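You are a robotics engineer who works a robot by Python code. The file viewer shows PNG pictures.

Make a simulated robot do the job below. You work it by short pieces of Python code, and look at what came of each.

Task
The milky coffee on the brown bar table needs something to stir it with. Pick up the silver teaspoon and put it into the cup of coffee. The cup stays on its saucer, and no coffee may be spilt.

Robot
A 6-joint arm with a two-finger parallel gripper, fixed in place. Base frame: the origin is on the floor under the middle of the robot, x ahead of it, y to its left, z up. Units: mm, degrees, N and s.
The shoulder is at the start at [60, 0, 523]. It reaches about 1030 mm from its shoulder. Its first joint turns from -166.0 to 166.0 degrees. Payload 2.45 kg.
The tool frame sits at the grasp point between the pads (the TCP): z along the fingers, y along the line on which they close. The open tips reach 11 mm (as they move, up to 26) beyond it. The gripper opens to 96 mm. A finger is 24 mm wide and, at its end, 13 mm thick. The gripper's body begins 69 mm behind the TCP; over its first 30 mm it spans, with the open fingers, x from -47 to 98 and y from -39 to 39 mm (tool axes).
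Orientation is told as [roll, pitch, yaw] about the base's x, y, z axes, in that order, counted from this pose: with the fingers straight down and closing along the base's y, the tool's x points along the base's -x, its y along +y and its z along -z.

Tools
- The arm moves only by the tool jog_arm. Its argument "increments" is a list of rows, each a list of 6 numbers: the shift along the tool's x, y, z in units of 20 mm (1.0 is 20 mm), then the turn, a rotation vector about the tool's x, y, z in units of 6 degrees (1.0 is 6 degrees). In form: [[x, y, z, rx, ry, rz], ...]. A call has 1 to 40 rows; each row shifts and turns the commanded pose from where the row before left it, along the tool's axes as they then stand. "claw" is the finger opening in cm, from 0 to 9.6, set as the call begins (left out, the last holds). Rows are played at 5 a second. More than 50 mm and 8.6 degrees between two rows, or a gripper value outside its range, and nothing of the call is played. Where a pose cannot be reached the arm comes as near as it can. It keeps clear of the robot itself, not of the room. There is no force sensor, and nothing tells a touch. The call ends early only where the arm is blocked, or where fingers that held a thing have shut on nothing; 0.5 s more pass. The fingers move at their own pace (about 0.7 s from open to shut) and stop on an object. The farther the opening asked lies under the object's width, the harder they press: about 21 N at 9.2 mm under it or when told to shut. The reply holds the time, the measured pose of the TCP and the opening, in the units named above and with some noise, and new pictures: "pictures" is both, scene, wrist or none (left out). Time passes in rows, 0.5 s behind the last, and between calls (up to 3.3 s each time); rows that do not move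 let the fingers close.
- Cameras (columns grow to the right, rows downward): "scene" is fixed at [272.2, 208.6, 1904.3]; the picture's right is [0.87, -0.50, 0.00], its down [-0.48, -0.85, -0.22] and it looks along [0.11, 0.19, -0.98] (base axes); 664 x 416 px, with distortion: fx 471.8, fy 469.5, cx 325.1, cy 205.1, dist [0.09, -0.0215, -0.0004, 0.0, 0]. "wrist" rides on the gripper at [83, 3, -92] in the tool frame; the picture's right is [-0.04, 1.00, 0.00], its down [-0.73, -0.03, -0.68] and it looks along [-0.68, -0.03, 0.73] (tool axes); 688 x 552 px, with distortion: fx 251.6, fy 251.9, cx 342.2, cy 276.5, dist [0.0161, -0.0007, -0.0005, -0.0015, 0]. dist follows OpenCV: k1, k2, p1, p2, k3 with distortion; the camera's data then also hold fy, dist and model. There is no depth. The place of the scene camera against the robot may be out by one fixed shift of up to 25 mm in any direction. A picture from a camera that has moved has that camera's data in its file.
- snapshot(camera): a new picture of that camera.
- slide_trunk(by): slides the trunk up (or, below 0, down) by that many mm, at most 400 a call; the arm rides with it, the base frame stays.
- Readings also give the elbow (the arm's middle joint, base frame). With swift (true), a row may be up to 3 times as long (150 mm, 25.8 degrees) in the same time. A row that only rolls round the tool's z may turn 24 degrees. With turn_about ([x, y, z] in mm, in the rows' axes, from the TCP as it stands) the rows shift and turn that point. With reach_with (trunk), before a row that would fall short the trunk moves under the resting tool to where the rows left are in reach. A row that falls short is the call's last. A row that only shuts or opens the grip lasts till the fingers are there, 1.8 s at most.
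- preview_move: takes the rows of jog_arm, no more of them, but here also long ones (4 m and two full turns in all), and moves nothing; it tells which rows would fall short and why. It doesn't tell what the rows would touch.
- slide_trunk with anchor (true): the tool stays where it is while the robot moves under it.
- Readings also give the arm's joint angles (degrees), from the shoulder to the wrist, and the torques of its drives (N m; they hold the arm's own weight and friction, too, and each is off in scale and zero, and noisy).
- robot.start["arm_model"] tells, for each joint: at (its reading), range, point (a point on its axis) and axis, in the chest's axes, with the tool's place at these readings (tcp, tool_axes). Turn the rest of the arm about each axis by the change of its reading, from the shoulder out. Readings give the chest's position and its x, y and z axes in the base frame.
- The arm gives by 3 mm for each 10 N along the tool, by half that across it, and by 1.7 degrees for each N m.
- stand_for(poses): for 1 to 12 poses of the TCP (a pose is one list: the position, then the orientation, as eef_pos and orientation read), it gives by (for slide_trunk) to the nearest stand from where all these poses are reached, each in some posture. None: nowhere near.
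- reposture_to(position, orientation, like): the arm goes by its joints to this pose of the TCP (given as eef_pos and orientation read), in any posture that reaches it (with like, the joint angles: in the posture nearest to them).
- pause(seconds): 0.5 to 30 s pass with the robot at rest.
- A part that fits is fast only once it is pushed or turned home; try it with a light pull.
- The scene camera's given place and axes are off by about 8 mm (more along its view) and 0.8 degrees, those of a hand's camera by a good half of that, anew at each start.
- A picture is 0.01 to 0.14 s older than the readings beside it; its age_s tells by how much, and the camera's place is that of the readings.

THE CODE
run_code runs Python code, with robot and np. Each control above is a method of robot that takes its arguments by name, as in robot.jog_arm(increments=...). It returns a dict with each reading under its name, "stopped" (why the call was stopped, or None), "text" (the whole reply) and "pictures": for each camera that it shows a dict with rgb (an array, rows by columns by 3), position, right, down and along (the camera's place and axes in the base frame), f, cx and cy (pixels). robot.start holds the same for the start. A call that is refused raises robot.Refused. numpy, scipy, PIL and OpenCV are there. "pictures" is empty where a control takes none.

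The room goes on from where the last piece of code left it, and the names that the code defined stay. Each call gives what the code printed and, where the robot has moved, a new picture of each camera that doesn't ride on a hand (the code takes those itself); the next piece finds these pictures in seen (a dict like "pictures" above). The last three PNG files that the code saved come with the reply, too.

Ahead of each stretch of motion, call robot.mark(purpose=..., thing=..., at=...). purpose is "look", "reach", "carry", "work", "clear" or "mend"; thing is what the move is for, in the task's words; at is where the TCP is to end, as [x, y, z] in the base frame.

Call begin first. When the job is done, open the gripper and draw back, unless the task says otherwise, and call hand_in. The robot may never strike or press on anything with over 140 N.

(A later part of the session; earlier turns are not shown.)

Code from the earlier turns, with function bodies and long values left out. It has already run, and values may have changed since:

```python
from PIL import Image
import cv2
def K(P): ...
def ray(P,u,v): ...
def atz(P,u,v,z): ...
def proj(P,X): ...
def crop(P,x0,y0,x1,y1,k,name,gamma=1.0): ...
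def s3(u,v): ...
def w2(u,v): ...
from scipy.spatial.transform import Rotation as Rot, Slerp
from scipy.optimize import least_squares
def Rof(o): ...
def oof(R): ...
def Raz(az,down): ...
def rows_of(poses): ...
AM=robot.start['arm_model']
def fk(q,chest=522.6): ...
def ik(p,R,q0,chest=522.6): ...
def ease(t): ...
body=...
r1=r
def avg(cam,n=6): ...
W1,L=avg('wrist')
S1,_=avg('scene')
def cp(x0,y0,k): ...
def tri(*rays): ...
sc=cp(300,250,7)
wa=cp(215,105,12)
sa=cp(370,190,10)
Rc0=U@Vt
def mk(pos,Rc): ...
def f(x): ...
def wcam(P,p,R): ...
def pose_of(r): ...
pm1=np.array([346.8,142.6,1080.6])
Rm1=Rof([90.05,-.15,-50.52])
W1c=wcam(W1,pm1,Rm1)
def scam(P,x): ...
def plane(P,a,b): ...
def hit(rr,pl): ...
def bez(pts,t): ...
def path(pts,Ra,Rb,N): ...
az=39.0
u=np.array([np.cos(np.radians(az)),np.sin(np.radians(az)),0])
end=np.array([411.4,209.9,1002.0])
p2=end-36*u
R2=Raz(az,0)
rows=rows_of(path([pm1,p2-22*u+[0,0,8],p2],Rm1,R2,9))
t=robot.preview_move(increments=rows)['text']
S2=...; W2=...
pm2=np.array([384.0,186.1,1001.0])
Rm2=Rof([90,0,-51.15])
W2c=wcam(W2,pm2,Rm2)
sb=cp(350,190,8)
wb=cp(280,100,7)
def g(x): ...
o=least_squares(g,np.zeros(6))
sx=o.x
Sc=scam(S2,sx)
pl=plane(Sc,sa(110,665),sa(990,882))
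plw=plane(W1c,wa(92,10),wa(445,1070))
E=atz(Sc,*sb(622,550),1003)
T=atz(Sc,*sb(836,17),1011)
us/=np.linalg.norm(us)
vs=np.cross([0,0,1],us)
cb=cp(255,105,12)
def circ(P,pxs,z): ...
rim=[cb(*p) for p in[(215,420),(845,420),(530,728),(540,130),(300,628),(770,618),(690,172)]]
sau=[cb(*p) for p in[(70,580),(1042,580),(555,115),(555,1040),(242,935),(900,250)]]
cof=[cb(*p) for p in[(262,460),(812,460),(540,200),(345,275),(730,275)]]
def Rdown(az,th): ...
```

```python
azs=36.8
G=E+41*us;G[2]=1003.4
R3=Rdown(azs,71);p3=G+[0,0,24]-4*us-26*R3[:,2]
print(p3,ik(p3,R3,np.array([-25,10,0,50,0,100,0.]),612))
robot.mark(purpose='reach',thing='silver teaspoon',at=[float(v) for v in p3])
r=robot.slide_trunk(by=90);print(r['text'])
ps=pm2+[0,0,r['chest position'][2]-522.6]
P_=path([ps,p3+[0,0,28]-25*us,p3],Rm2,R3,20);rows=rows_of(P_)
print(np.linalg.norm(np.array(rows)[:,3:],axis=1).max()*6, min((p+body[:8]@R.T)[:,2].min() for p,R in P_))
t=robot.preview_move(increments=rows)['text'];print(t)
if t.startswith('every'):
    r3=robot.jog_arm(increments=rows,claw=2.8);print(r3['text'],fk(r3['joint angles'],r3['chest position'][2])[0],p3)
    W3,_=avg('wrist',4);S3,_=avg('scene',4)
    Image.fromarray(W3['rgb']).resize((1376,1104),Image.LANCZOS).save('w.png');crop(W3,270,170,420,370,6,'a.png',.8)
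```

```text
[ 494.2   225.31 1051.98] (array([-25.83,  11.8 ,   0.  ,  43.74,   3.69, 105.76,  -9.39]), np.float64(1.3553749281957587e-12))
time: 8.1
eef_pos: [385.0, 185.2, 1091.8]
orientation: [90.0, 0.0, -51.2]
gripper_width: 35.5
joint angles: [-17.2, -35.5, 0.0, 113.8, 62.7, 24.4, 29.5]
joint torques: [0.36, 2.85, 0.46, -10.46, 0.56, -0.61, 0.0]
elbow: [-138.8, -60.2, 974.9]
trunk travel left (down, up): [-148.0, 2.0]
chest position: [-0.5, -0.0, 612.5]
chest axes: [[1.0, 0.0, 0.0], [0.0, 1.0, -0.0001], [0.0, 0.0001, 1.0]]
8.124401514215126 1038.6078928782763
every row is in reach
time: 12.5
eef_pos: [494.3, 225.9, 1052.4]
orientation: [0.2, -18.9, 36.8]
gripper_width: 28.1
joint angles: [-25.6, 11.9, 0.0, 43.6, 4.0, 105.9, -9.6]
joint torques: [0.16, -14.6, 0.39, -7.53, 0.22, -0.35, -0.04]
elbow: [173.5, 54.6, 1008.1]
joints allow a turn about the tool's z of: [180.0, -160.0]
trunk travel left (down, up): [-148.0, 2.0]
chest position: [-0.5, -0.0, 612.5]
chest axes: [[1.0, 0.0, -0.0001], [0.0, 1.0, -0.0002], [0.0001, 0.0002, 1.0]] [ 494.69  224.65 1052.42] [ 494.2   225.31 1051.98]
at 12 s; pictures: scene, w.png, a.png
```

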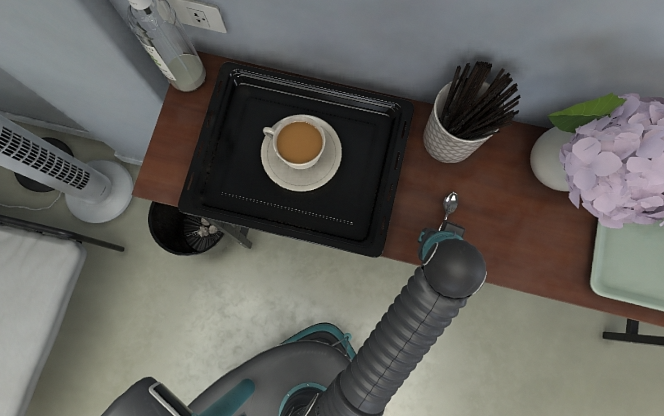

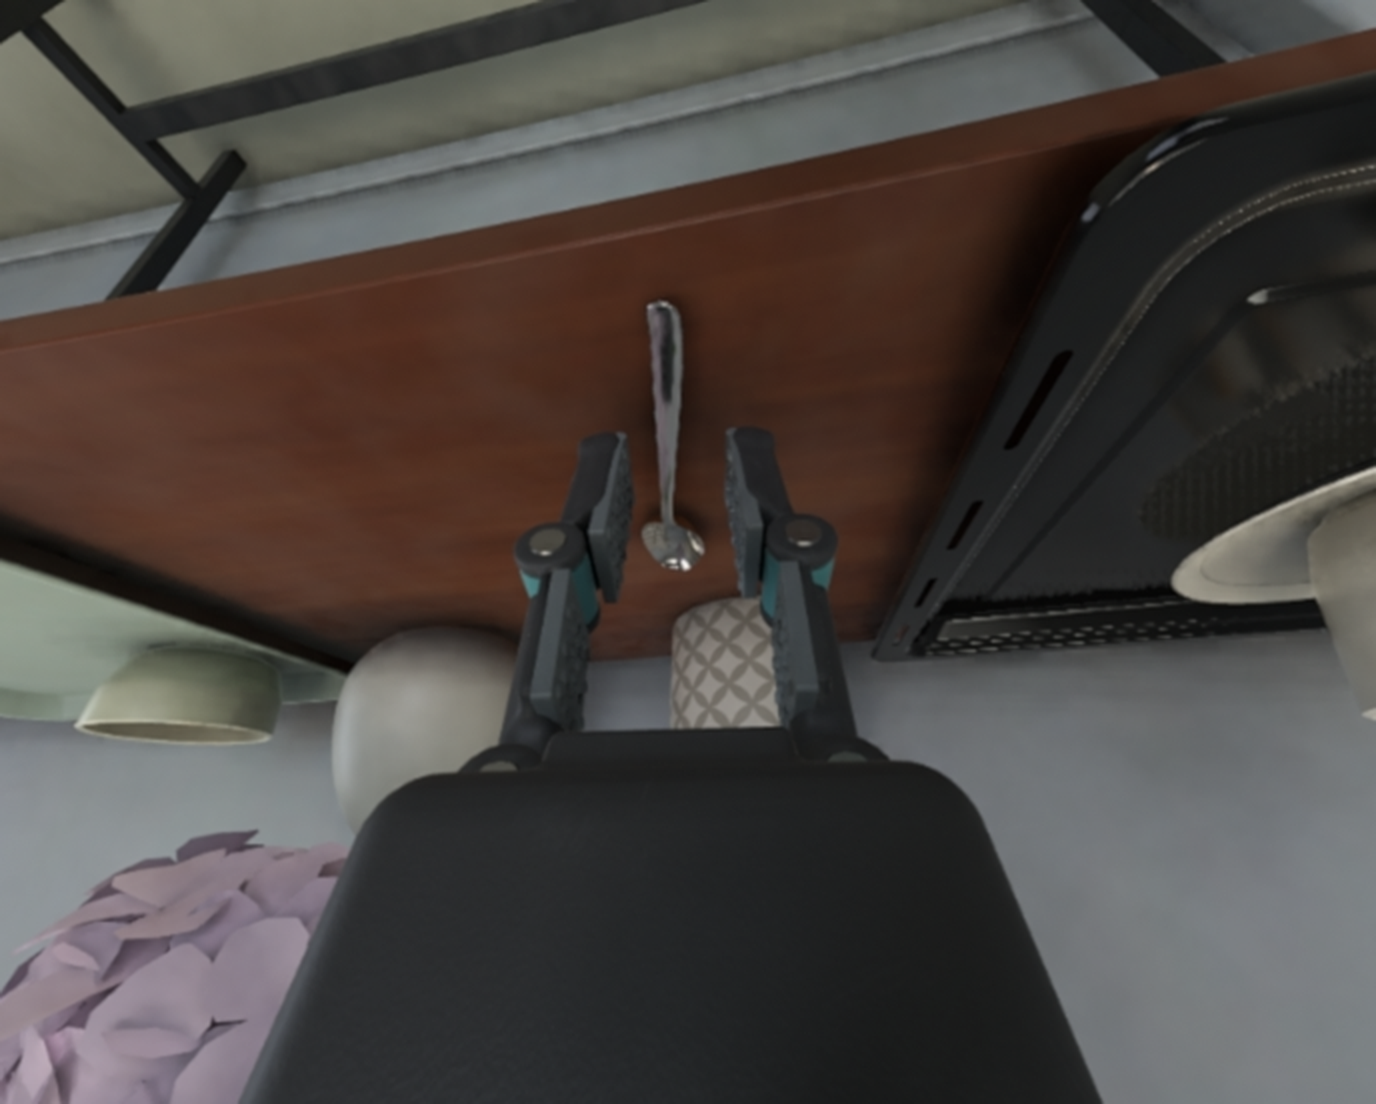

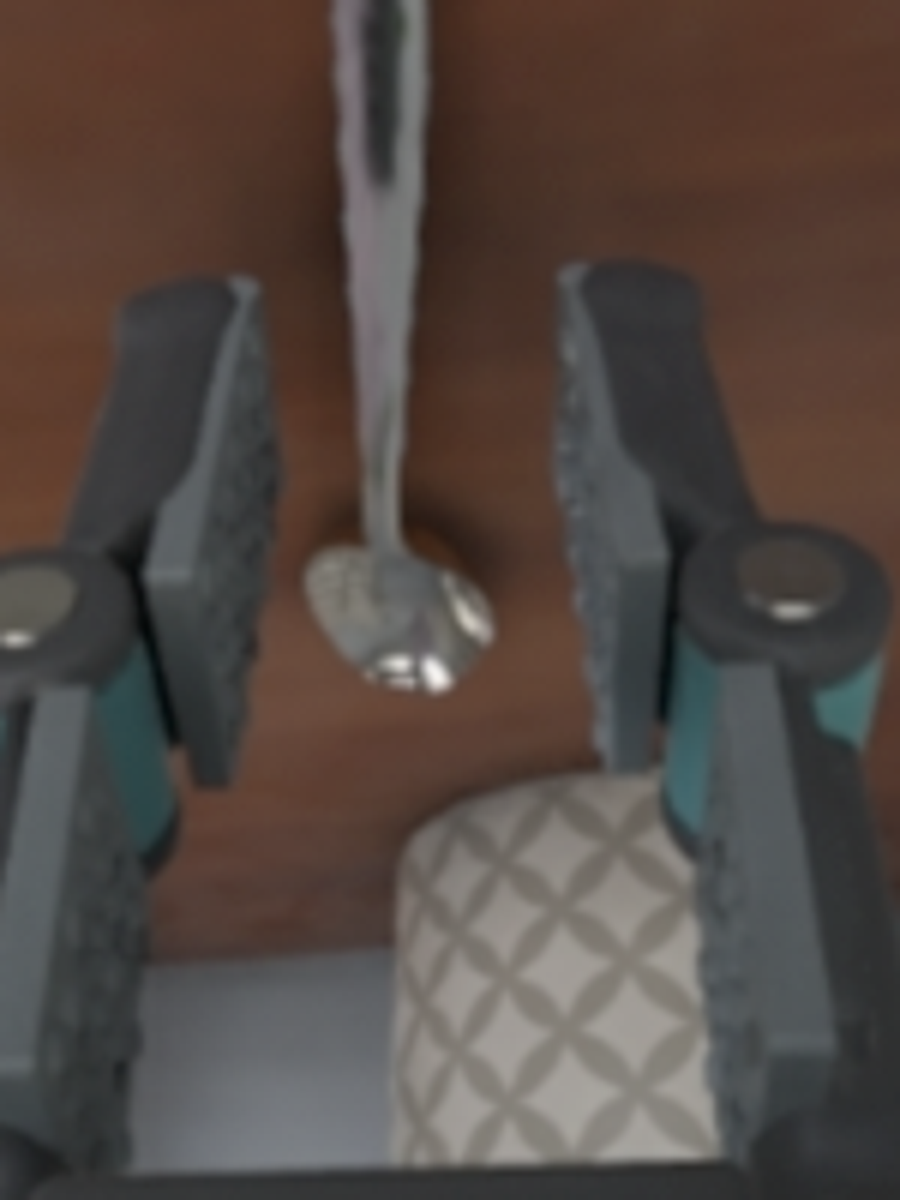

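```python
pm3=np.array([494.4,225.5,1052.3]);Rm3=Rof([0.1,-18.95,36.8]);W3c=wcam(W3,pm3,Rm3)
w3=cp(270,170,6)
for nme,px,z in[('end',w2(660,300),1003),('a',w3(381,0),1004),('b',w3(382,200),1007),('c',w3(383,400),1010),('neck',w3(383,530),1012),('tip',w3(425,695),1010),('L',w3(333,50),1004),('R',w3(431,50),1004),('L',w3(342,200),1006),('R',w3(422,200),1006),('L',w3(351,300),1007),('R',w3(414,300),1007)]:
    X=atz(W3c,*px,z);print(nme,X,'s',round((X-E)@us,1),'lat',round((X-E)@vs,1))
print('end',tri(ray(W2c,*wb(434,962)),ray(W3c,*w2(660,300)),ray(Sc,*sb(622,550))))
for px in[(200,316),(660,228),(1000,160)]: print('edge',hit(ray(W3c,*w2(*px)),pl),hit(ray(W3c,*w2(*px)),plw))
def ring(c,R,z,n=72): a=np.linspace(0,2*np.pi,n);return np.c_[c[0]+R*np.cos(a),c[1]+R*np.sin(a),np.full(n,z)]
def over(P,box,k,sets,name,gamma=.8):
    x0,y0,x1,y1=box;a=(255*(P['rgb'][y0:y1,x0:x1]/255.)**gamma).astype(np.uint8)
    a=np.array(Image.fromarray(a).resize(((x1-x0)*k,(y1-y0)*k),Image.BICUBIC))
    for X,col in sets:
        for q_ in proj(P,X):
            if np.abs(q_).max()<3000: cv2.circle(a,(int((q_[0]-x0+.5)*k),int((q_[1]-y0+.5)*k)),2,col,-1)
    Image.fromarray(a).save(name)
over(W3c,(570,220,688,380),7,[(ring((367.2,503),78.2,1020),(255,0,0)),(ring((367.2,503),47,1086),(0,255,0))],'a.png')
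```

```text
end [ 473.35  206.86 1003.  ] s 0.8 lat -2.3
a [ 481.69  214.22 1004.  ] s 11.9 lat -1.4
b [ 499.94  226.09 1007.  ] s 33.6 lat -2.8
c [ 524.77  242.25 1010.  ] s 63.2 lat -4.8
neck [ 546.46  256.27 1012.  ] s 88.9 lat -6.5
tip [ 588.6   291.89 1010.  ] s 144.0 lat -3.2
L [ 488.84  213.48 1004.  ] s 17.2 lat -6.3
R [ 483.74  221.13 1004.  ] s 17.7 lat 2.9
L [ 503.08  223.21 1006.  ] s 34.4 lat -7.0
R [ 498.52  230.1  1006.  ] s 34.9 lat 1.3
L [ 514.71  231.52 1007.  ] s 48.7 lat -7.3
R [ 510.86  237.39 1007.  ] s 49.1 lat -0.3
end (array([ 472.84,  207.05, 1001.56]), [1.3, 1.2, 1.6])
edge [550.44 110.56 996.58] [549.18 111.01 997.63]
edge [ 458.15  197.33 1003.97] [460.32 198.69 999.45]
edge [ 409.15  243.18 1009.08] [ 409.66  249.65 1000.23]
at 12 s; pictures: a.png
```

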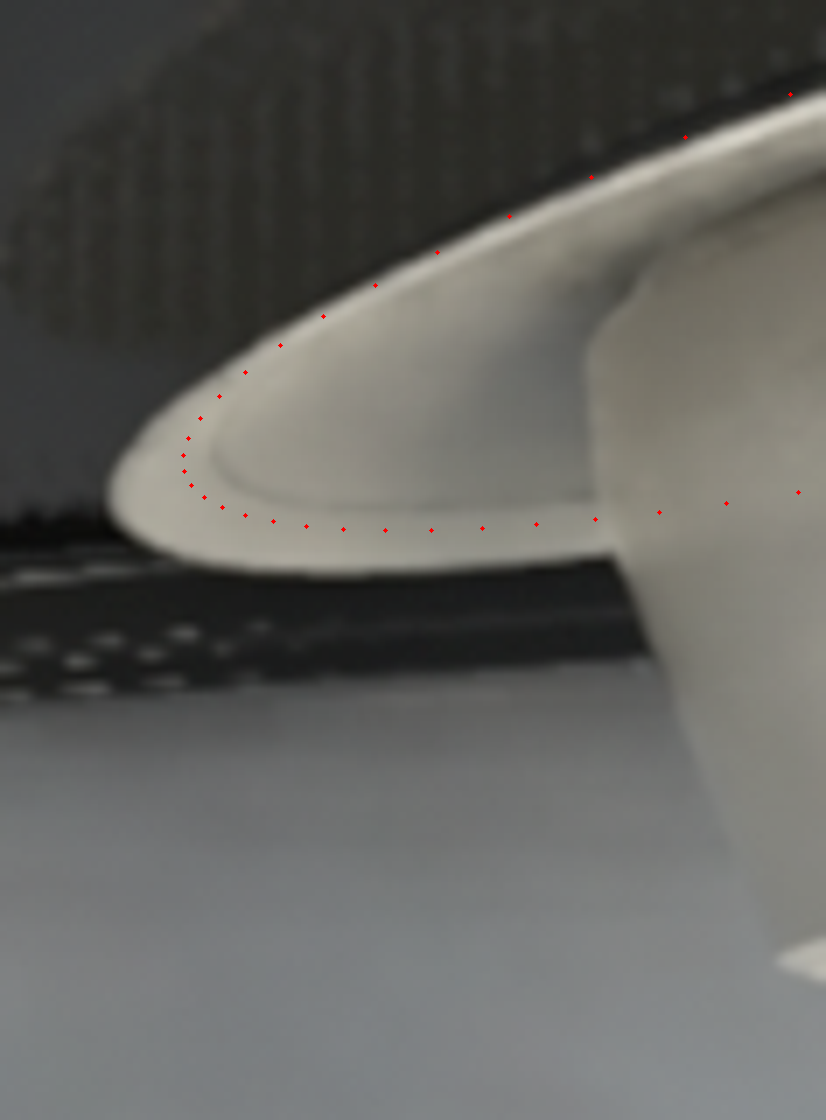

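```python
crop(W3,425,150,565,340,6,'a.png',.55);crop(S2,360,90,430,265,7,'b.png',.55);crop(W1,225,0,315,110,10,'c.png',.6)
```

```text
at 12 s; pictures: a.png, b.png, c.png
```

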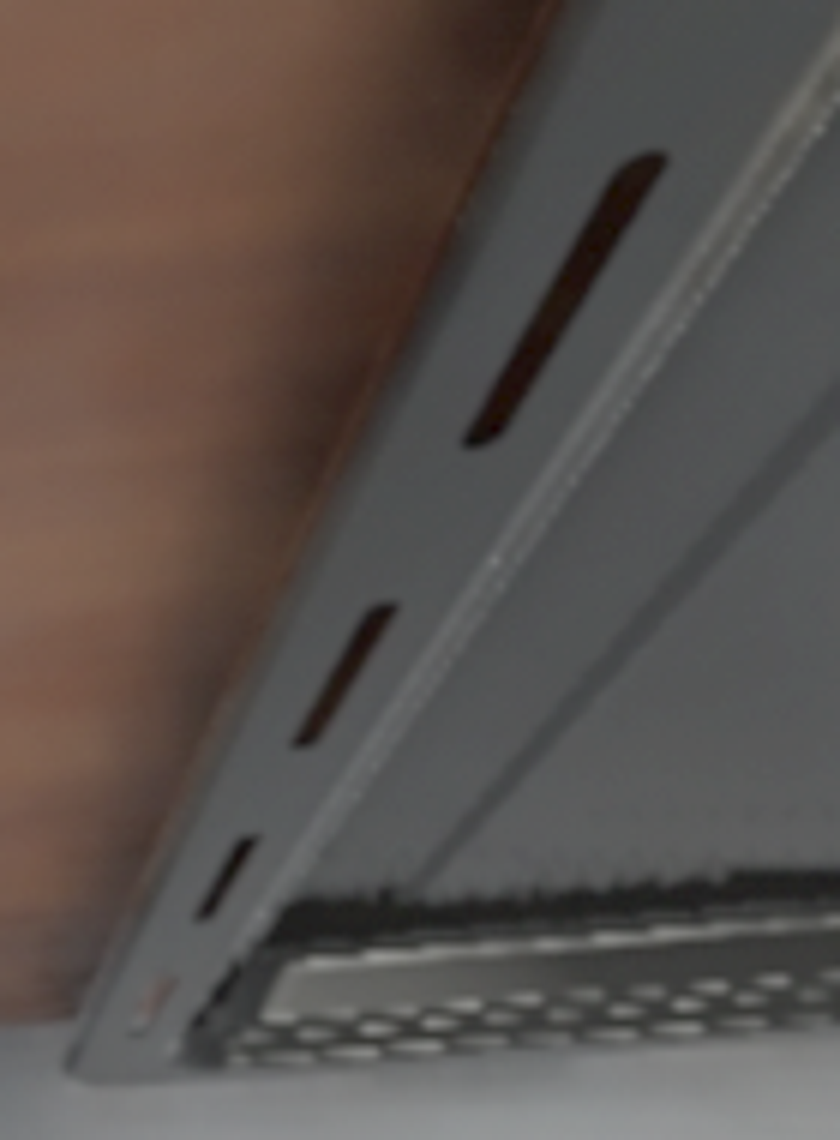

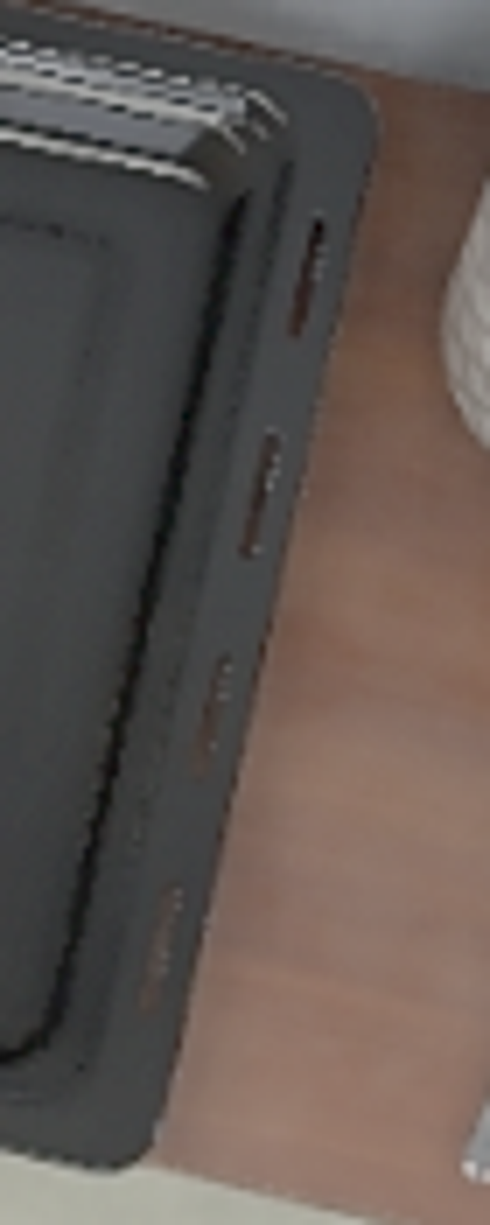

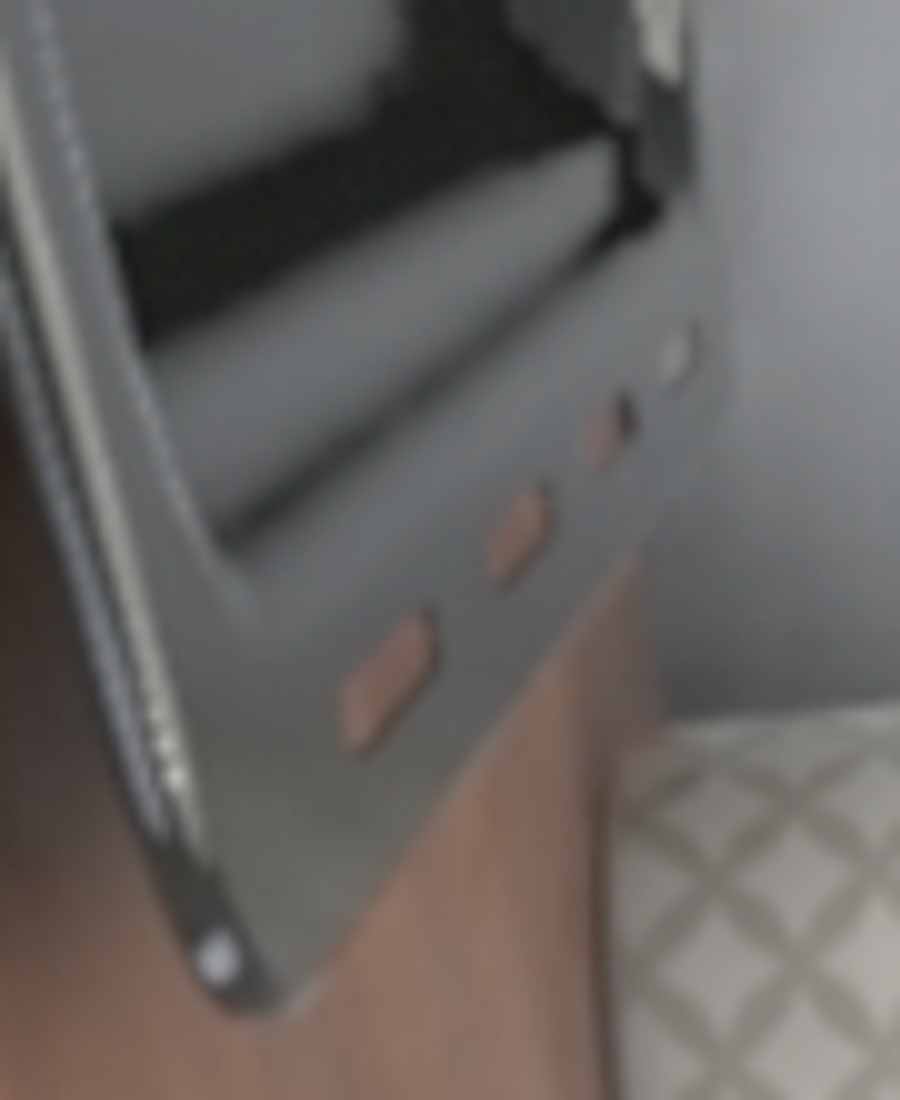

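```python
a3=cp(425,150,6);bs=cp(360,90,7);c1=cp(225,0,10);o3=cp(570,220,7)
poses_={1:(pm1,Rm1),2:(pm2,Rm2),3:(pm3,Rm3)}
pts_=[{3:a3(652,152),'s':bs(148,1012),1:c1(350,725)},{3:a3(478,449),'s':bs(173,888),1:c1(436,630)},
{3:a3(385,604),'s':bs(200,778),1:c1(493,568)},{3:a3(302,748),'s':bs(225,657),1:c1(551,500)},
{3:a3(250,836),'s':bs(248,557),1:c1(594,455)},{3:a3(203,920),'s':bs(273,435),1:c1(633,408)},
{3:a3(168,980),'s':bs(296,337),1:c1(667,372)},{3:a3(135,1036),'s':bs(320,220),1:c1(697,335)},
{1:wa(228,855),'s':sa(290,840)},{2:wb(434,962),3:w2(660,300),'s':sb(622,550)},{3:w3(425,695),'s':sb(838,17)}]
edge_={1:[wa(92,10),wa(300,630),wa(445,1070)],2:[wb(345,100),wb(372,500),wb(398,850),wb(415,1100)],3:[w2(200,316),w2(660,228),w2(1000,160)],'s':[sa(110,665),sa(990,882),s3(398,583),s3(1990,978)]}
sau_={'s':sau,3:[o3(*p) for p in[(108,495),(160,410),(350,290),(600,180),(820,92),(200,563),(400,572),(600,553)]]}
rim_={'s':rim,3:[o3(777,961),o3(822,938),o3(822,981)]}
X0=[tri(*[ray({1:W1c,2:W2c,3:W3c,'s':Sc}[k],*v) for k,v in d.items()])[0] for d in pts_]
def unpack(x):
    D={};i=0
    for k,m in(('w',15),('s',6),('e',3),('sau',4),('rim',4),('X',3*len(pts_)),('p',6*len(poses_))): D[k]=x[i:i+m];i+=m
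    cpos=np.array([83,3,-92.])+D['w'][:3];cR=Rot.from_rotvec(np.radians(D['w'][3:6])).as_matrix()@Rc0
    C={'s':scam(S2,D['s'])}
    for j,(k,(p,R)) in enumerate(poses_.items()):
        d=D['p'][6*j:6*j+6];R_=Rot.from_rotvec(np.radians(d[3:])).as_matrix()@R;C[k]=mk(p+d[:3]+R_@cpos,R_@cR)
    return D,C,cpos,cR
def cdist(P,c,pxs):
    Q=proj(P,ring(c[:2],c[3],c[2],361));out=[]
    for px in pxs:
        j=min(np.argmin(np.linalg.norm(Q-px,axis=1)),359);t=Q[j+1]-Q[j];t/=np.linalg.norm(t);e=px-Q[j];out.append(t[0]*e[1]-t[1]*e[0])
    return np.array(out)
def F(x):
    D,C,_,_=unpack(x);res=list(f(D['w']))
    for X,px,(p,R) in[((0,22,26),sc(712,420),poses_[1]),((0,39,-20),sc(655,628),poses_[1]),((0,22,26),sb(405,706),poses_[2]),((0,39,-20),sb(345,910),poses_[2])]: res+=list((proj(C['s'],p+R@X)[0]-px)/.8)
    for d,X in zip(pts_,D['X'].reshape(-1,3)):
        for k,px in d.items(): res+=list((proj(C[k],X)[0]-px)/.6)
    a,dd,z=D['e'];nn=np.array([np.cos(np.radians(a)),np.sin(np.radians(a)),0]);tt=np.cross([0,0,1],nn);q_=nn*dd+[0,0,z]
    for k,L in edge_.items():
        for px in L:
            o_,d=ray(C[k],*px);m=np.cross(tt,q_-o_);res.append(d@m/np.linalg.norm(m)*C[k]['f']/.8)
    for k,L in sau_.items(): res+=list(cdist(C[k],D['sau'],L)/.7)
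    for k,L in rim_.items(): res+=list(cdist(C[k],D['rim'],L)/.7)
    P=D['p'].reshape(-1,6)
    return np.r_[res,D['s'][:3]/14,D['s'][3:]/.7,P[:,:3].ravel()/.7,P[:,3:].ravel()/.15,(D['sau'][:2]-D['rim'][:2])/3]
x0=np.r_[[.21,1.61,-7.6,-.45,-.5,.12,26.1,42.1,11.7,.25,1.8,13.2,13.1,46.3,11.1],sx,46,462,1000,372,500,1024,78,372,500,1086,47,np.ravel(X0),np.zeros(18)]
o=least_squares(F,x0,loss='soft_l1',x_scale='jac');xb=o.x;D,C,camp,camR=unpack(xb)
for k,v in D.items(): print(k,v.reshape(-1,3) if k=='X' else v)
print(np.sqrt(np.mean(o.fun**2)),np.abs(o.fun).max())
for nme,px,z in[('end',w2(660,300),1002),('a',w3(381,0),1003),('b',w3(382,200),1006),('c',w3(383,400),1010),('neck',w3(383,530),1011)]:
    X=atz(C[3],*px,z);print(nme,X,'s',round((X-E)@us,1),'lat',round((X-E)@vs,1))
for px in[(777,950),(720,800),(660,655),(612,545),(592,440),(588,350),(640,275)]:
    o_,d=ray(C[3],*o3(*px));c=D['rim'][:2];t_=((c-o_[:2])@d[:2])/(d[:2]@d[:2]);X=o_+t_*d;print('cup profile r',np.linalg.norm(X[:2]-c).round(1),'z',X[2].round(1))
```

```text
w [-0.21  1.66 -9.1  -0.4  -0.07  0.09 26.08 42.67 11.64  0.45  1.89 13.15
 13.23 46.82 10.88]
s [ -3.76   3.49 -12.56   0.76   0.53  -1.08]
e [ 44.96 466.15 998.49]
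sau [ 374.48  505.27 1021.08   79.24]
rim [ 374.54  505.23 1086.77   47.39]
X [[ 418.5   288.46 1021.79]
 [ 444.37  314.51 1021.88]
 [ 465.05  335.42 1021.61]
 [ 490.26  361.12 1021.65]
 [ 510.89  381.92 1021.75]
 [ 535.92  407.59 1021.53]
 [ 557.01  428.83 1021.92]
 [ 581.99  454.35 1021.74]
 [ 412.21  210.29  999.56]
 [ 474.09  206.93 1001.38]
 [ 584.18  288.44 1012.23]]
p [ 0.05 -0.06 -0.67 -0.17  0.07 -0.03 -0.02  0.33  0.17 -0.   -0.01  0.02
 -0.19 -0.24  0.33 -0.09  0.01  0.07]
0.6135785022442998 1.8192970845118992
end [ 473.78  206.75 1002.  ] s 1.1 lat -2.6
a [ 482.22  214.24 1003.  ] s 12.3 lat -1.7
b [ 500.7  226.3 1006. ] s 34.3 lat -3.1
c [ 524.65  241.95 1010.  ] s 62.9 lat -4.9
neck [ 547.51  256.79 1011.  ] s 90.1 lat -6.7
cup profile r 46.3 z 1085.0
cup profile r 43.5 z 1068.5
cup profile r 40.9 z 1051.4
cup profile r 39.0 z 1037.6
cup profile r 35.3 z 1024.5
cup profile r 31.1 z 1013.4
cup profile r 23.7 z 1005.9
at 12 s; pictures: none, as the robot has not moved
```

```python
R4=Rdown(33.8,77);G=E+40*us-3.4*vs;G[2]=1002.0;p4=G-26.3*R4[:,2]
print(p4,ik(p4,R4,np.array(r3['joint angles']),612.5))
rows=rows_of(path([pm3,p4+[0,0,12],p4],Rm3,R4,7))
t=robot.preview_move(increments=rows)['text'];print(t)
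if t.startswith('every'):
    robot.mark(purpose='reach',thing='silver teaspoon',at=[float(v) for v in p4])
    r4=robot.jog_arm(increments=rows);print(r4['text'],fk(r4['joint angles'],r4['chest position'][2])[0],p4)
    W4,_=avg('wrist',4);crop(W4,275,170,405,330,7,'a.png',.7)
```

```text
[ 500.5   226.16 1027.63] (array([-26.45,  14.29,   0.  ,  43.69,   1.74, 109.13,  -6.59]), np.float64(2.8602448823352497e-13))
every row is in reach
time: 14.1
eef_pos: [499.6, 225.2, 1027.8]
orientation: [0.2, -13.1, 34.0]
gripper_width: 28.1
joint angles: [-26.2, 14.1, 0.0, 43.8, 2.0, 109.1, -6.9]
joint torques: [-0.39, -14.21, 0.09, -5.95, 0.24, -0.16, -0.06]
elbow: [185.0, 62.2, 1008.5]
joints allow a turn about the tool's z of: [170.0, -160.0]
trunk travel left (down, up): [-148.0, 2.0]
chest position: [-0.5, -0.0, 612.6]
chest axes: [[1.0, 0.0, 0.0], [0.0, 1.0, -0.0001], [0.0, 0.0001, 1.0]] [ 500.    224.54 1028.68] [ 500.5   226.16 1027.63]
at 14 s; pictures: scene, a.png
```

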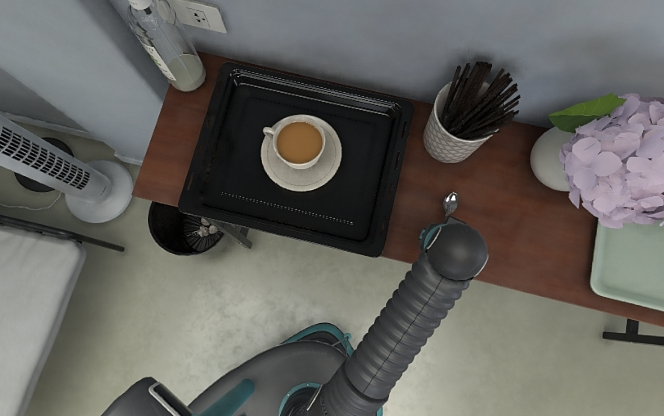

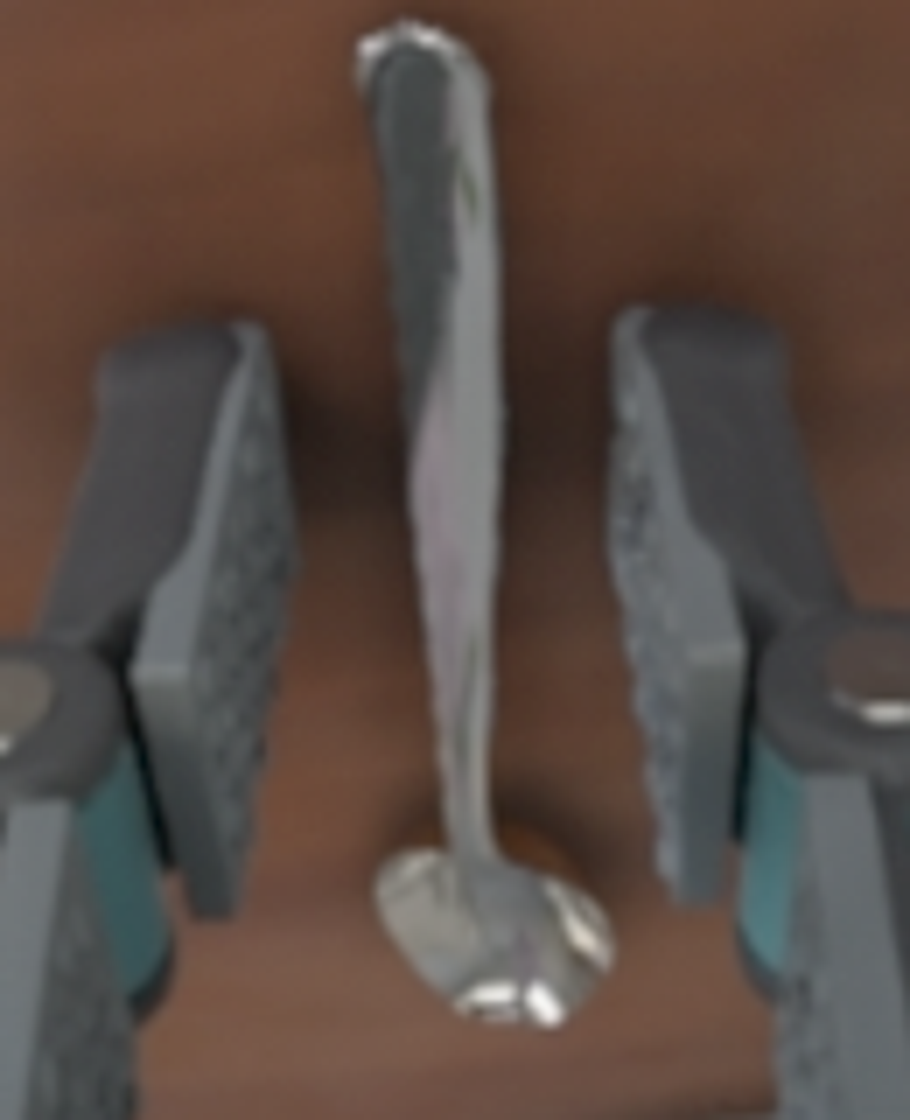

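```python
pm4=np.array([499.9,225.3,1028.1]);Rm4=Rof([0.1,-13.1,33.9]);W4c=wcam(W4,pm4,Rm4);w4=cp(275,170,7)
X,e=tri(ray(W4c,*w4(412,22)),ray(C[3],*w2(660,300)));print(X,e,'near corner',pm4+Rm4@[11.6,0,26.3],'far',pm4+Rm4@[-11.6,0,26.3])
print(tri(ray(W4c,*w4(530,1025)),ray(C[3],*w3(425,695))))
if X[2]>998.5:
    robot.mark(purpose='reach',thing='silver teaspoon',at=[float(v) for v in p4])
    r5=robot.jog_arm(increments=[[0]*6],claw=0);print(r5['text'])
    W5,_=avg('wrist',4);crop(W5,275,170,405,330,7,'a.png',.7)
```

```text
[ 461.48  199.52 1021.77] [0.5, 0.5] near corner [495.44 222.36 999.86] far [ 514.2   234.96 1005.11]
(array([640.6 , 327.41, 977.94]), [0.6, 0.6])
time: 15.0
eef_pos: [499.6, 225.1, 1027.5]
orientation: [0.2, -13.0, 34.0]
gripper_width: 8.3
joint angles: [-26.3, 14.2, 0.0, 43.7, 1.9, 109.2, -6.9]
joint torques: [-0.27, -14.22, 0.12, -6.61, 0.21, -0.1, -0.05]
elbow: [185.0, 62.2, 1008.5]
joints allow a turn about the tool's z of: [170.0, -160.0]
trunk travel left (down, up): [-148.0, 2.0]
chest position: [-0.5, -0.0, 612.5]
chest axes: [[1.0, -0.0001, 0.0], [0.0001, 1.0, -0.0001], [0.0, 0.0001, 1.0]]
at 15 s; pictures: scene, a.png
```

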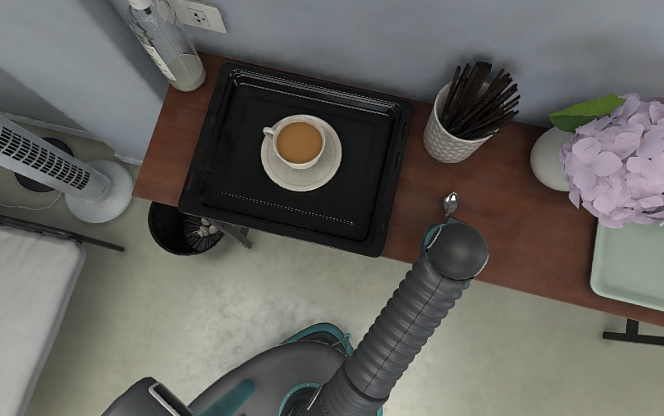

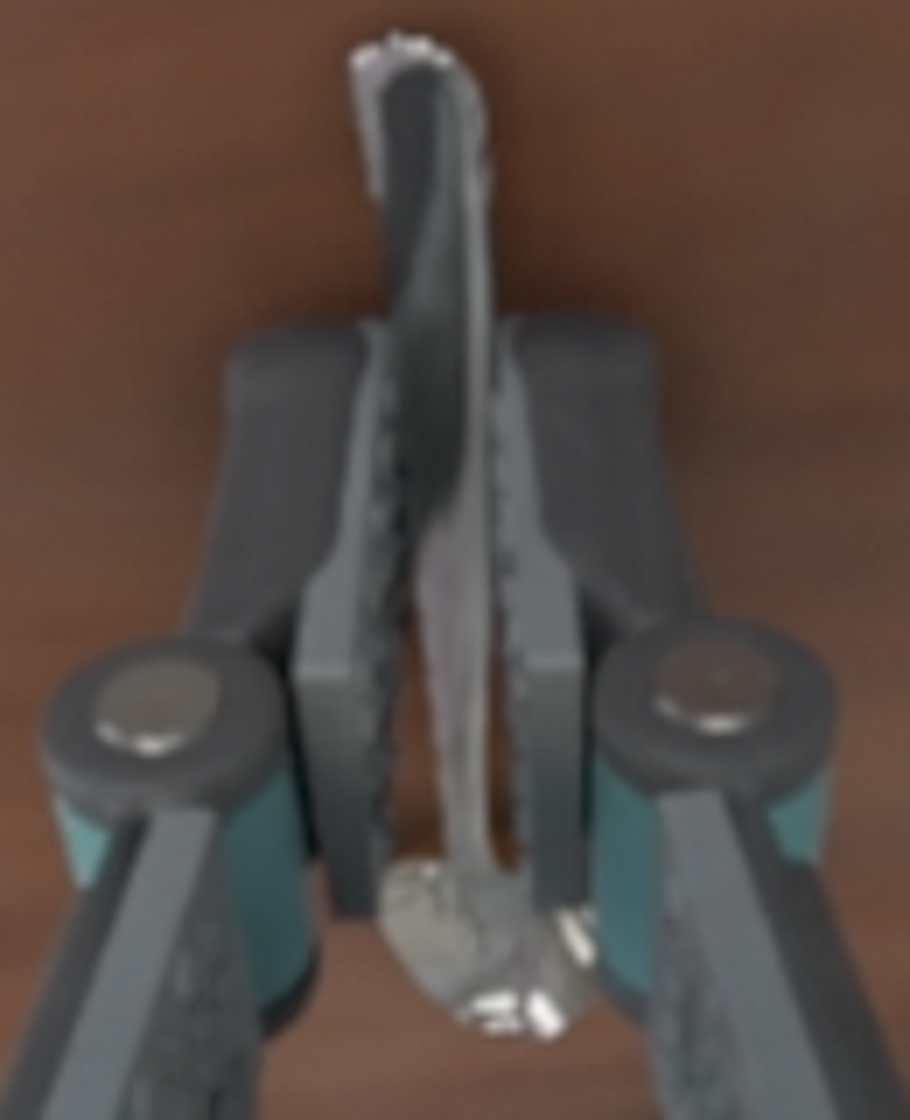

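```python
pm5=np.array([499.8,225.2,1027.6]);Rm5=Rof([0.1,-13.0,33.9])
sp=np.array([[*(E+s_*us+l*vs)[:2],z] for s_,l,z in[(1,-2.6,1001.4),(13,-1.7,1001),(34,-3.1,1004),(50,-4,1007),(63,-4.9,1009),(85,-6.5,1010.5),(112,-4.5,999.5),(112,-18,1008),(112,9,1009),(139,-3.4,1011.5)]])
spt=(sp+[0,0,.8]-pm5)@Rm5;print(spt)
cup=np.array([374.5,505.2,1086.])
def Rr(az,th,ro): return Rdown(az,th)@Rot.from_euler('z',ro,degrees=True).as_matrix()
for ro in(-180,-172,172,180):
  for ph in(25,35,45,58,70,80,90):
    R=Rr(ph,35,ro);d=R@(spt[-1]-spt[3]);d/=np.linalg.norm(d);h=-d*[1,1,0];h/=np.linalg.norm(h)
    tip=cup+4*h;tip[2]=1015;p=tip-R@spt[-1]
    q,e=ik(p,R,np.array([-58,15,0,40,0,70,np.sign(ro)*160.]),612.5)
    print(ro,ph,'alpha',np.degrees(np.arcsin(-d[2])).round(),p.round(),q.round(),round(e))
```

```text
[[ 36.85  -0.81  17.56]
 [ 25.31   0.69  20.64]
 [  4.13   0.35  22.45]
 [-12.16   0.26  23.13]
 [-25.31   0.02  24.11]
 [-47.13  -0.47  27.61]
 [-70.83   2.87  44.38]
 [-73.41 -10.6   36.22]
 [-72.3   16.37  34.99]
 [-99.75   5.35  38.74]]
-180 25 alpha 65.0 [ 399.  523. 1119.] [ -69.   23.    0.   29.  -35.   83. -147.] 0
-180 35 alpha 65.0 [ 395.  527. 1119.] [ -66.   18.    0.   37.  -26.   76. -154.] 0
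-180 45 alpha 65.0 [ 391.  530. 1119.] [ -63.   16.    0.   41.  -16.   70. -164.] 0
-180 58 alpha 65.0 [ 385.  533. 1119.] [ -59.   14.    0.   43.   -1.   67. -179.] 0
-180 70 alpha 65.0 [ 379.  535. 1119.] [ -55.   15.    0.   43.   13.   69. -194.] 0
-180 80 alpha 65.0 [ 374.  535. 1119.] [ -52.   17.    0.   40.   24.   74. -204.] 0
-180 90 alpha 65.0 [ 369.  535. 1119.] [ -49.   20.    0.   34.   33.   80. -213.] 0
-172 25 alpha 65.0 [ 405.  509. 1119.] [ -67.   20.    0.   34.  -34.   81. -138.] 0
-172 35 alpha 65.0 [ 404.  514. 1119.] [ -65.   17.    0.   40.  -25.   74. -147.] 0
-172 45 alpha 65.0 [ 402.  519. 1119.] [ -61.   15.    0.   43.  -14.   69. -157.] 0
-172 58 alpha 65.0 [ 398.  525. 1119.] [ -57.   14.    0.   43.    1.   67. -173.] 0
-172 70 alpha 65.0 [ 393.  530. 1119.] [ -53.   16.    0.   41.   15.   70. -187.] 0
-172 80 alpha 65.0 [ 389.  532. 1119.] [ -50.   18.    0.   37.   25.   75. -197.] 0
-172 90 alpha 65.0 [ 384.  534. 1119.] [ -47.   23.    0.   29.   34.   83. -205.] 0
172 25 alpha 63.0 [ 391.  536. 1118.] [-70.  26.   0.  24. -36.  85. 205.] 0
172 35 alpha 63.0 [ 386.  538. 1118.] [-68.  20.   0.  35. -27.  77. 199.] 0
172 45 alpha 63.0 [ 380.  540. 1118.] [-65.  16.   0.  41. -17.  71. 190.] 0
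172 58 alpha 63.0 [ 372.  540. 1118.] [-61.  14.   0.  44.  -3.  67. 175.] 0
172 70 alpha 63.0 [ 364.  539. 1118.] [-57.  14.   0.  45.  12.  68. 160.] 0
172 80 alpha 63.0 [ 359.  537. 1118.] [-53.  15.   0.  43.  23.  72. 148.] 0
172 90 alpha 63.0 [ 354.  533. 1118.] [-50.  17.   0.  39.  32.  78. 139.] 0
180 25 alpha 65.0 [ 399.  523. 1119.] [-69.  23.   0.  29. -35.  83. 213.] 0
180 35 alpha 65.0 [ 395.  527. 1119.] [-66.  18.   0.  37. -26.  76. 206.] 0
180 45 alpha 65.0 [ 391.  530. 1119.] [-63.  16.   0.  41. -16.  70. 196.] 0
180 58 alpha 65.0 [ 385.  533. 1119.] [-59.  14.   0.  43.  -1.  67. 181.] 0
180 70 alpha 65.0 [ 379.  535. 1119.] [-55.  15.   0.  43.  13.  69. 166.] 0
180 80 alpha 65.0 [ 374.  535. 1119.] [-52.  17.   0.  40.  24.  74. 156.] 0
180 90 alpha 65.0 [ 369.  535. 1119.] [-49.  20.   0.  34.  33.  80. 147.] 0
at 15 s; pictures: none, as the robot has not moved
```

```python
gt=np.array([0,0,24.]);G0=pm5+Rm5@gt
def trap(t,a=.22):
    v=1/(1-a)
    return v*t*t/(2*a) if t<a else (1-v*(1-t)**2/(2*a) if t>1-a else v*(t-a/2))
G1=G0+[-5,6,50]
P_=[(pm5,Rm5)]
for i in range(1,8):
    t=trap(i/7,.3);R=Rr(33.9+.5*t,77-11*t**1.3,0);P_.append((G0+(G1-G0)*[t*t,t*t,t]-R@gt,R))
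q=np.array(r5['joint angles'])
for p,R in P_: q,e=ik(p,R,q,612.5);print(q,round(e),(p+spt@R.T)[:,2].min().round(1))
rows=rows_of(P_);t=robot.preview_move(increments=rows)['text'];print(t)
if t.startswith('every'):
    robot.mark(purpose='carry',thing='silver teaspoon',at=[float(v) for v in P_[-1][0]])
    r6=robot.jog_arm(increments=rows);print(r6['text'],P_[-1][0]);cmd=P_[-1]
    W6,_=avg('wrist',4);crop(W6,275,170,405,330,7,'a.png',.7);Image.fromarray(W6['rgb']).save('w.png')
```

```text
[-26.32  14.08   0.    43.99   1.9  109.05  -6.77] 0 1000.3
[-26.36  14.24   0.    43.34   1.82 109.32  -6.77] 0 1003.0
[-26.31  14.33   0.    42.03   2.   109.46  -6.79] 0 1010.9
[-26.27  13.97   0.    41.03   2.31 108.83  -6.78] 0 1019.9
[-26.28  13.21   0.    40.72   2.65 107.54  -6.71] 0 1028.6
[-26.36  12.15   0.    41.     2.99 105.73  -6.6 ] 0 1037.1
[-26.46  11.23   0.    41.5    3.22 104.15  -6.49] 0 1043.1
[-26.5   10.9    0.    41.72   3.29 103.57  -6.45] 0 1045.1
every row is in reach
time: 16.8
eef_pos: [491.6, 226.9, 1076.2]
orientation: [0.0, -23.9, 33.9]
gripper_width: 8.3
joint angles: [-26.4, 11.2, 0.0, 41.0, 3.2, 104.1, -6.2]
joint torques: [-0.43, -13.35, 0.21, -6.98, 0.12, -0.49, -0.07]
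elbow: [168.7, 51.6, 1012.8]
joints allow a turn about the tool's z of: [170.0, -160.0]
trunk travel left (down, up): [-148.0, 2.0]
chest position: [-0.5, -0.0, 612.5]
chest axes: [[1.0, 0.0, 0.0], [0.0, 1.0, -0.0002], [0.0, 0.0002, 1.0]] [ 491.2   228.73 1076.14]
at 17 s; pictures: scene, a.png, w.png
```

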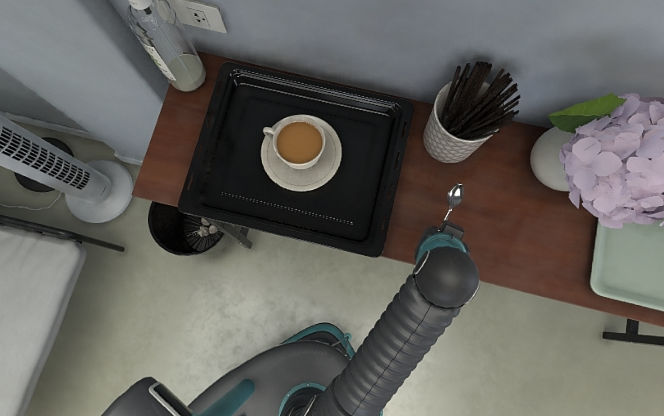

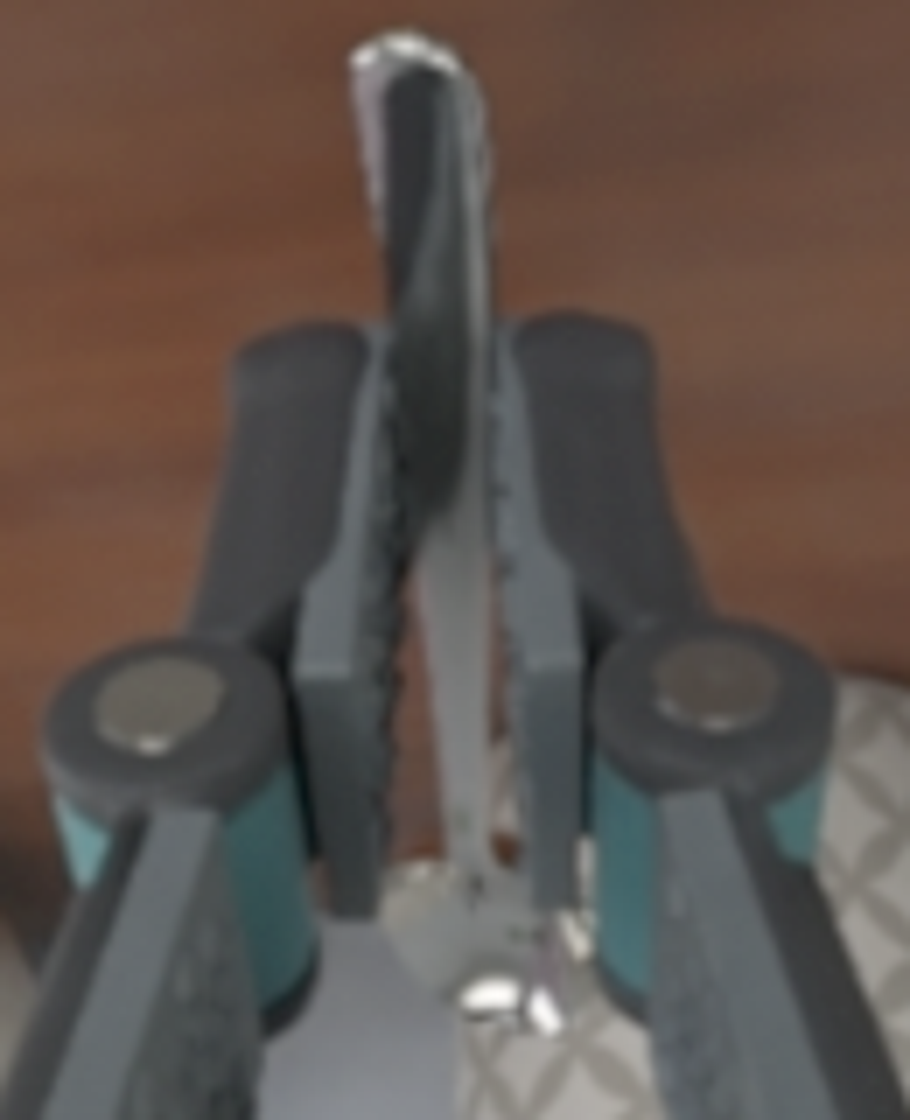

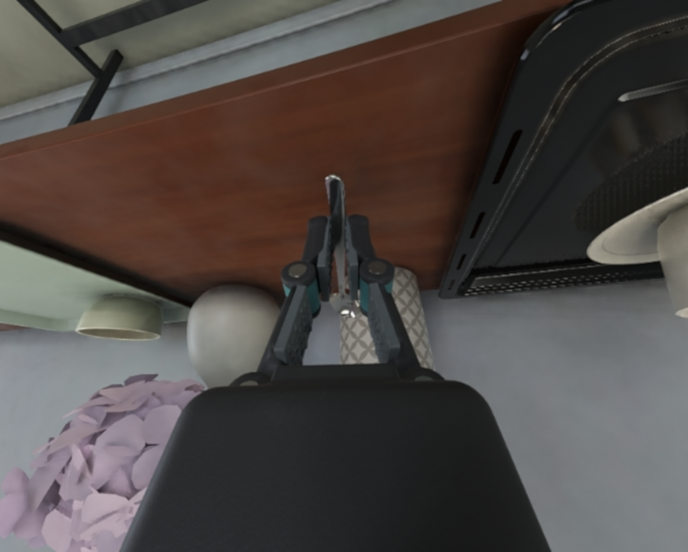

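```python
pm6=np.array([491.4,227.6,1076.2]);Rm6=Rr(34.15,66.05,0);G1=pm6+Rm6@gt
R7=Rr(42,24,-175);tip7=np.r_[cup[:2]+6*np.array([np.cos(.6),np.sin(.6)]),1104];p7=tip7-R7@spt[-1];G7=p7+R7@gt
N=30;P_=[]
for i in range(N+1):
    t=trap(i/N,.18);R=Rr(34.15+7.85*t,66.05-42.05*(1-(1-t)**1.6),-175*t)
    Gp=bez([G1,(G1+G7)/2+[-5,-10,45],G7],t);P_.append((Gp-R@gt,R))
q=np.array(r6['joint angles'])
for p,R in P_:
    q,e=ik(p,R,q,612.5);X=p+spt@R.T
    dc=np.hypot(np.maximum(np.linalg.norm(X[:,:2]-cup[:2],axis=1)-47,0),np.maximum(X[:,2]-1087,0)).min()
    print(q.round(),round(e),'tip',X[-1].round(),'cup clr',dc.round(),'pot',np.linalg.norm(X[:,:2]-[660,385],axis=1).min().round(),'body z',(p+body[:8]@R.T)[:,2].min().round())
rows=rows_of(P_);print(np.linalg.norm(np.array(rows)[:,3:],axis=1).max()*6);print(robot.preview_move(increments=rows)['text'])
```

```text
[-26.  11.   0.  42.   3. 104.  -6.] 0 tip [ 577.  292. 1081.] cup clr 233.0 pot 125.0 body z 1099.0
[-27.  11.   0.  42.   3. 103.  -7.] 0 tip [ 576.  294. 1083.] cup clr 231.0 pot 124.0 body z 1100.0
[-27.  11.   0.  42.   3. 103.  -9.] 0 tip [ 572.  300. 1086.] cup clr 225.0 pot 123.0 body z 1100.0
[-28.  10.   0.  42.   3. 102. -11.] 0 tip [ 565.  309. 1093.] cup clr 215.0 pot 121.0 body z 1101.0
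[-29.  10.   0.  42.   3. 100. -15.] 0 tip [ 556.  321. 1101.] cup clr 202.0 pot 122.0 body z 1102.0
[-30.   9.   0.  43.   3.  99. -20.] 0 tip [ 543.  337. 1110.] cup clr 186.0 pot 126.0 body z 1104.0
[-31.   8.   0.  43.   2.  96. -26.] 0 tip [ 527.  354. 1120.] cup clr 167.0 pot 136.0 body z 1106.0
[-33.   7.   0.  43.   1.  94. -33.] 0 tip [ 511.  371. 1129.] cup clr 149.0 pot 150.0 body z 1109.0
[-35.   7.   0.  44.   1.  92. -39.] 0 tip [ 494.  386. 1135.] cup clr 132.0 pot 160.0 body z 1113.0
[-36.   6.   0.  44.  -0.  90. -45.] 0 tip [ 478.  400. 1141.] cup clr 114.0 pot 171.0 body z 1118.0
[-38.   6.   0.  44.  -1.  88. -51.] 0 tip [ 462.  412. 1144.] cup clr 99.0 pot 183.0 body z 1125.0
[-40.   6.   0.  45.  -2.  86. -57.] 0 tip [ 446.  424. 1146.] cup clr 85.0 pot 197.0 body z 1132.0
[-42.   5.   0.  45.  -3.  84. -63.] 0 tip [ 432.  434. 1146.] cup clr 74.0 pot 206.0 body z 1141.0
[-44.   5.   0.  45.  -5.  82. -69.] 0 tip [ 418.  443. 1146.] cup clr 65.0 pot 204.0 body z 1151.0
[-45.   5.   0.  45.  -6.  80. -74.] 0 tip [ 406.  452. 1143.] cup clr 58.0 pot 200.0 body z 1161.0
[-47.   5.   0.  45.  -7.  78. -80.] 0 tip [ 395.  459. 1140.] cup clr 54.0 pot 198.0 body z 1173.0
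[-49.   6.   0.  44.  -9.  77. -86.] 0 tip [ 386.  466. 1137.] cup clr 50.0 pot 198.0 body z 1176.0
[-51.   6.   0.  44. -10.  75. -92.] 0 tip [ 378.  471. 1132.] cup clr 45.0 pot 198.0 body z 1175.0
[-52.   6.   0.  43. -12.  74. -98.] 0 tip [ 372.  477. 1128.] cup clr 41.0 pot 201.0 body z 1174.0
[ -54.    7.    0.   43.  -13.   73. -104.] 0 tip [ 367.  481. 1123.] cup clr 36.0 pot 205.0 body z 1173.0
[ -55.    8.    0.   42.  -14.   72. -111.] 0 tip [ 364.  485. 1118.] cup clr 31.0 pot 210.0 body z 1172.0
[ -57.    9.    0.   41.  -16.   71. -117.] 0 tip [ 363.  489. 1114.] cup clr 27.0 pot 217.0 body z 1173.0
[ -58.   10.    0.   39.  -17.   71. -123.] 0 tip [ 363.  492. 1110.] cup clr 23.0 pot 225.0 body z 1174.0
[ -60.   11.    0.   37.  -18.   71. -129.] 0 tip [ 364.  495. 1107.] cup clr 20.0 pot 235.0 body z 1176.0
[ -61.   13.    0.   35.  -19.   71. -136.] 0 tip [ 366.  498. 1104.] cup clr 17.0 pot 246.0 body z 1178.0
[ -62.   14.    0.   32.  -20.   71. -143.] 0 tip [ 369.  501. 1103.] cup clr 16.0 pot 258.0 body z 1182.0
[ -63.   16.    0.   29.  -21.   72. -148.] 0 tip [ 373.  504. 1103.] cup clr 16.0 pot 268.0 body z 1185.0
[ -64.   18.    0.   25.  -21.   73. -153.] 0 tip [ 376.  506. 1103.] cup clr 16.0 pot 277.0 body z 1188.0
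[ -65.   20.    0.   22.  -21.   75. -157.] 0 tip [ 378.  507. 1103.] cup clr 16.0 pot 283.0 body z 1191.0
[ -65.   22.    0.   19.  -21.   76. -159.] 0 tip [ 379.  508. 1104.] cup clr 17.0 pot 287.0 body z 1193.0
[ -65.   23.    0.   17.  -21.   77. -160.] 0 tip [ 379.  509. 1104.] cup clr 17.0 pot 288.0 body z 1193.0
7.783773769862207
every row is in reach
at 17 s; pictures: scene
```

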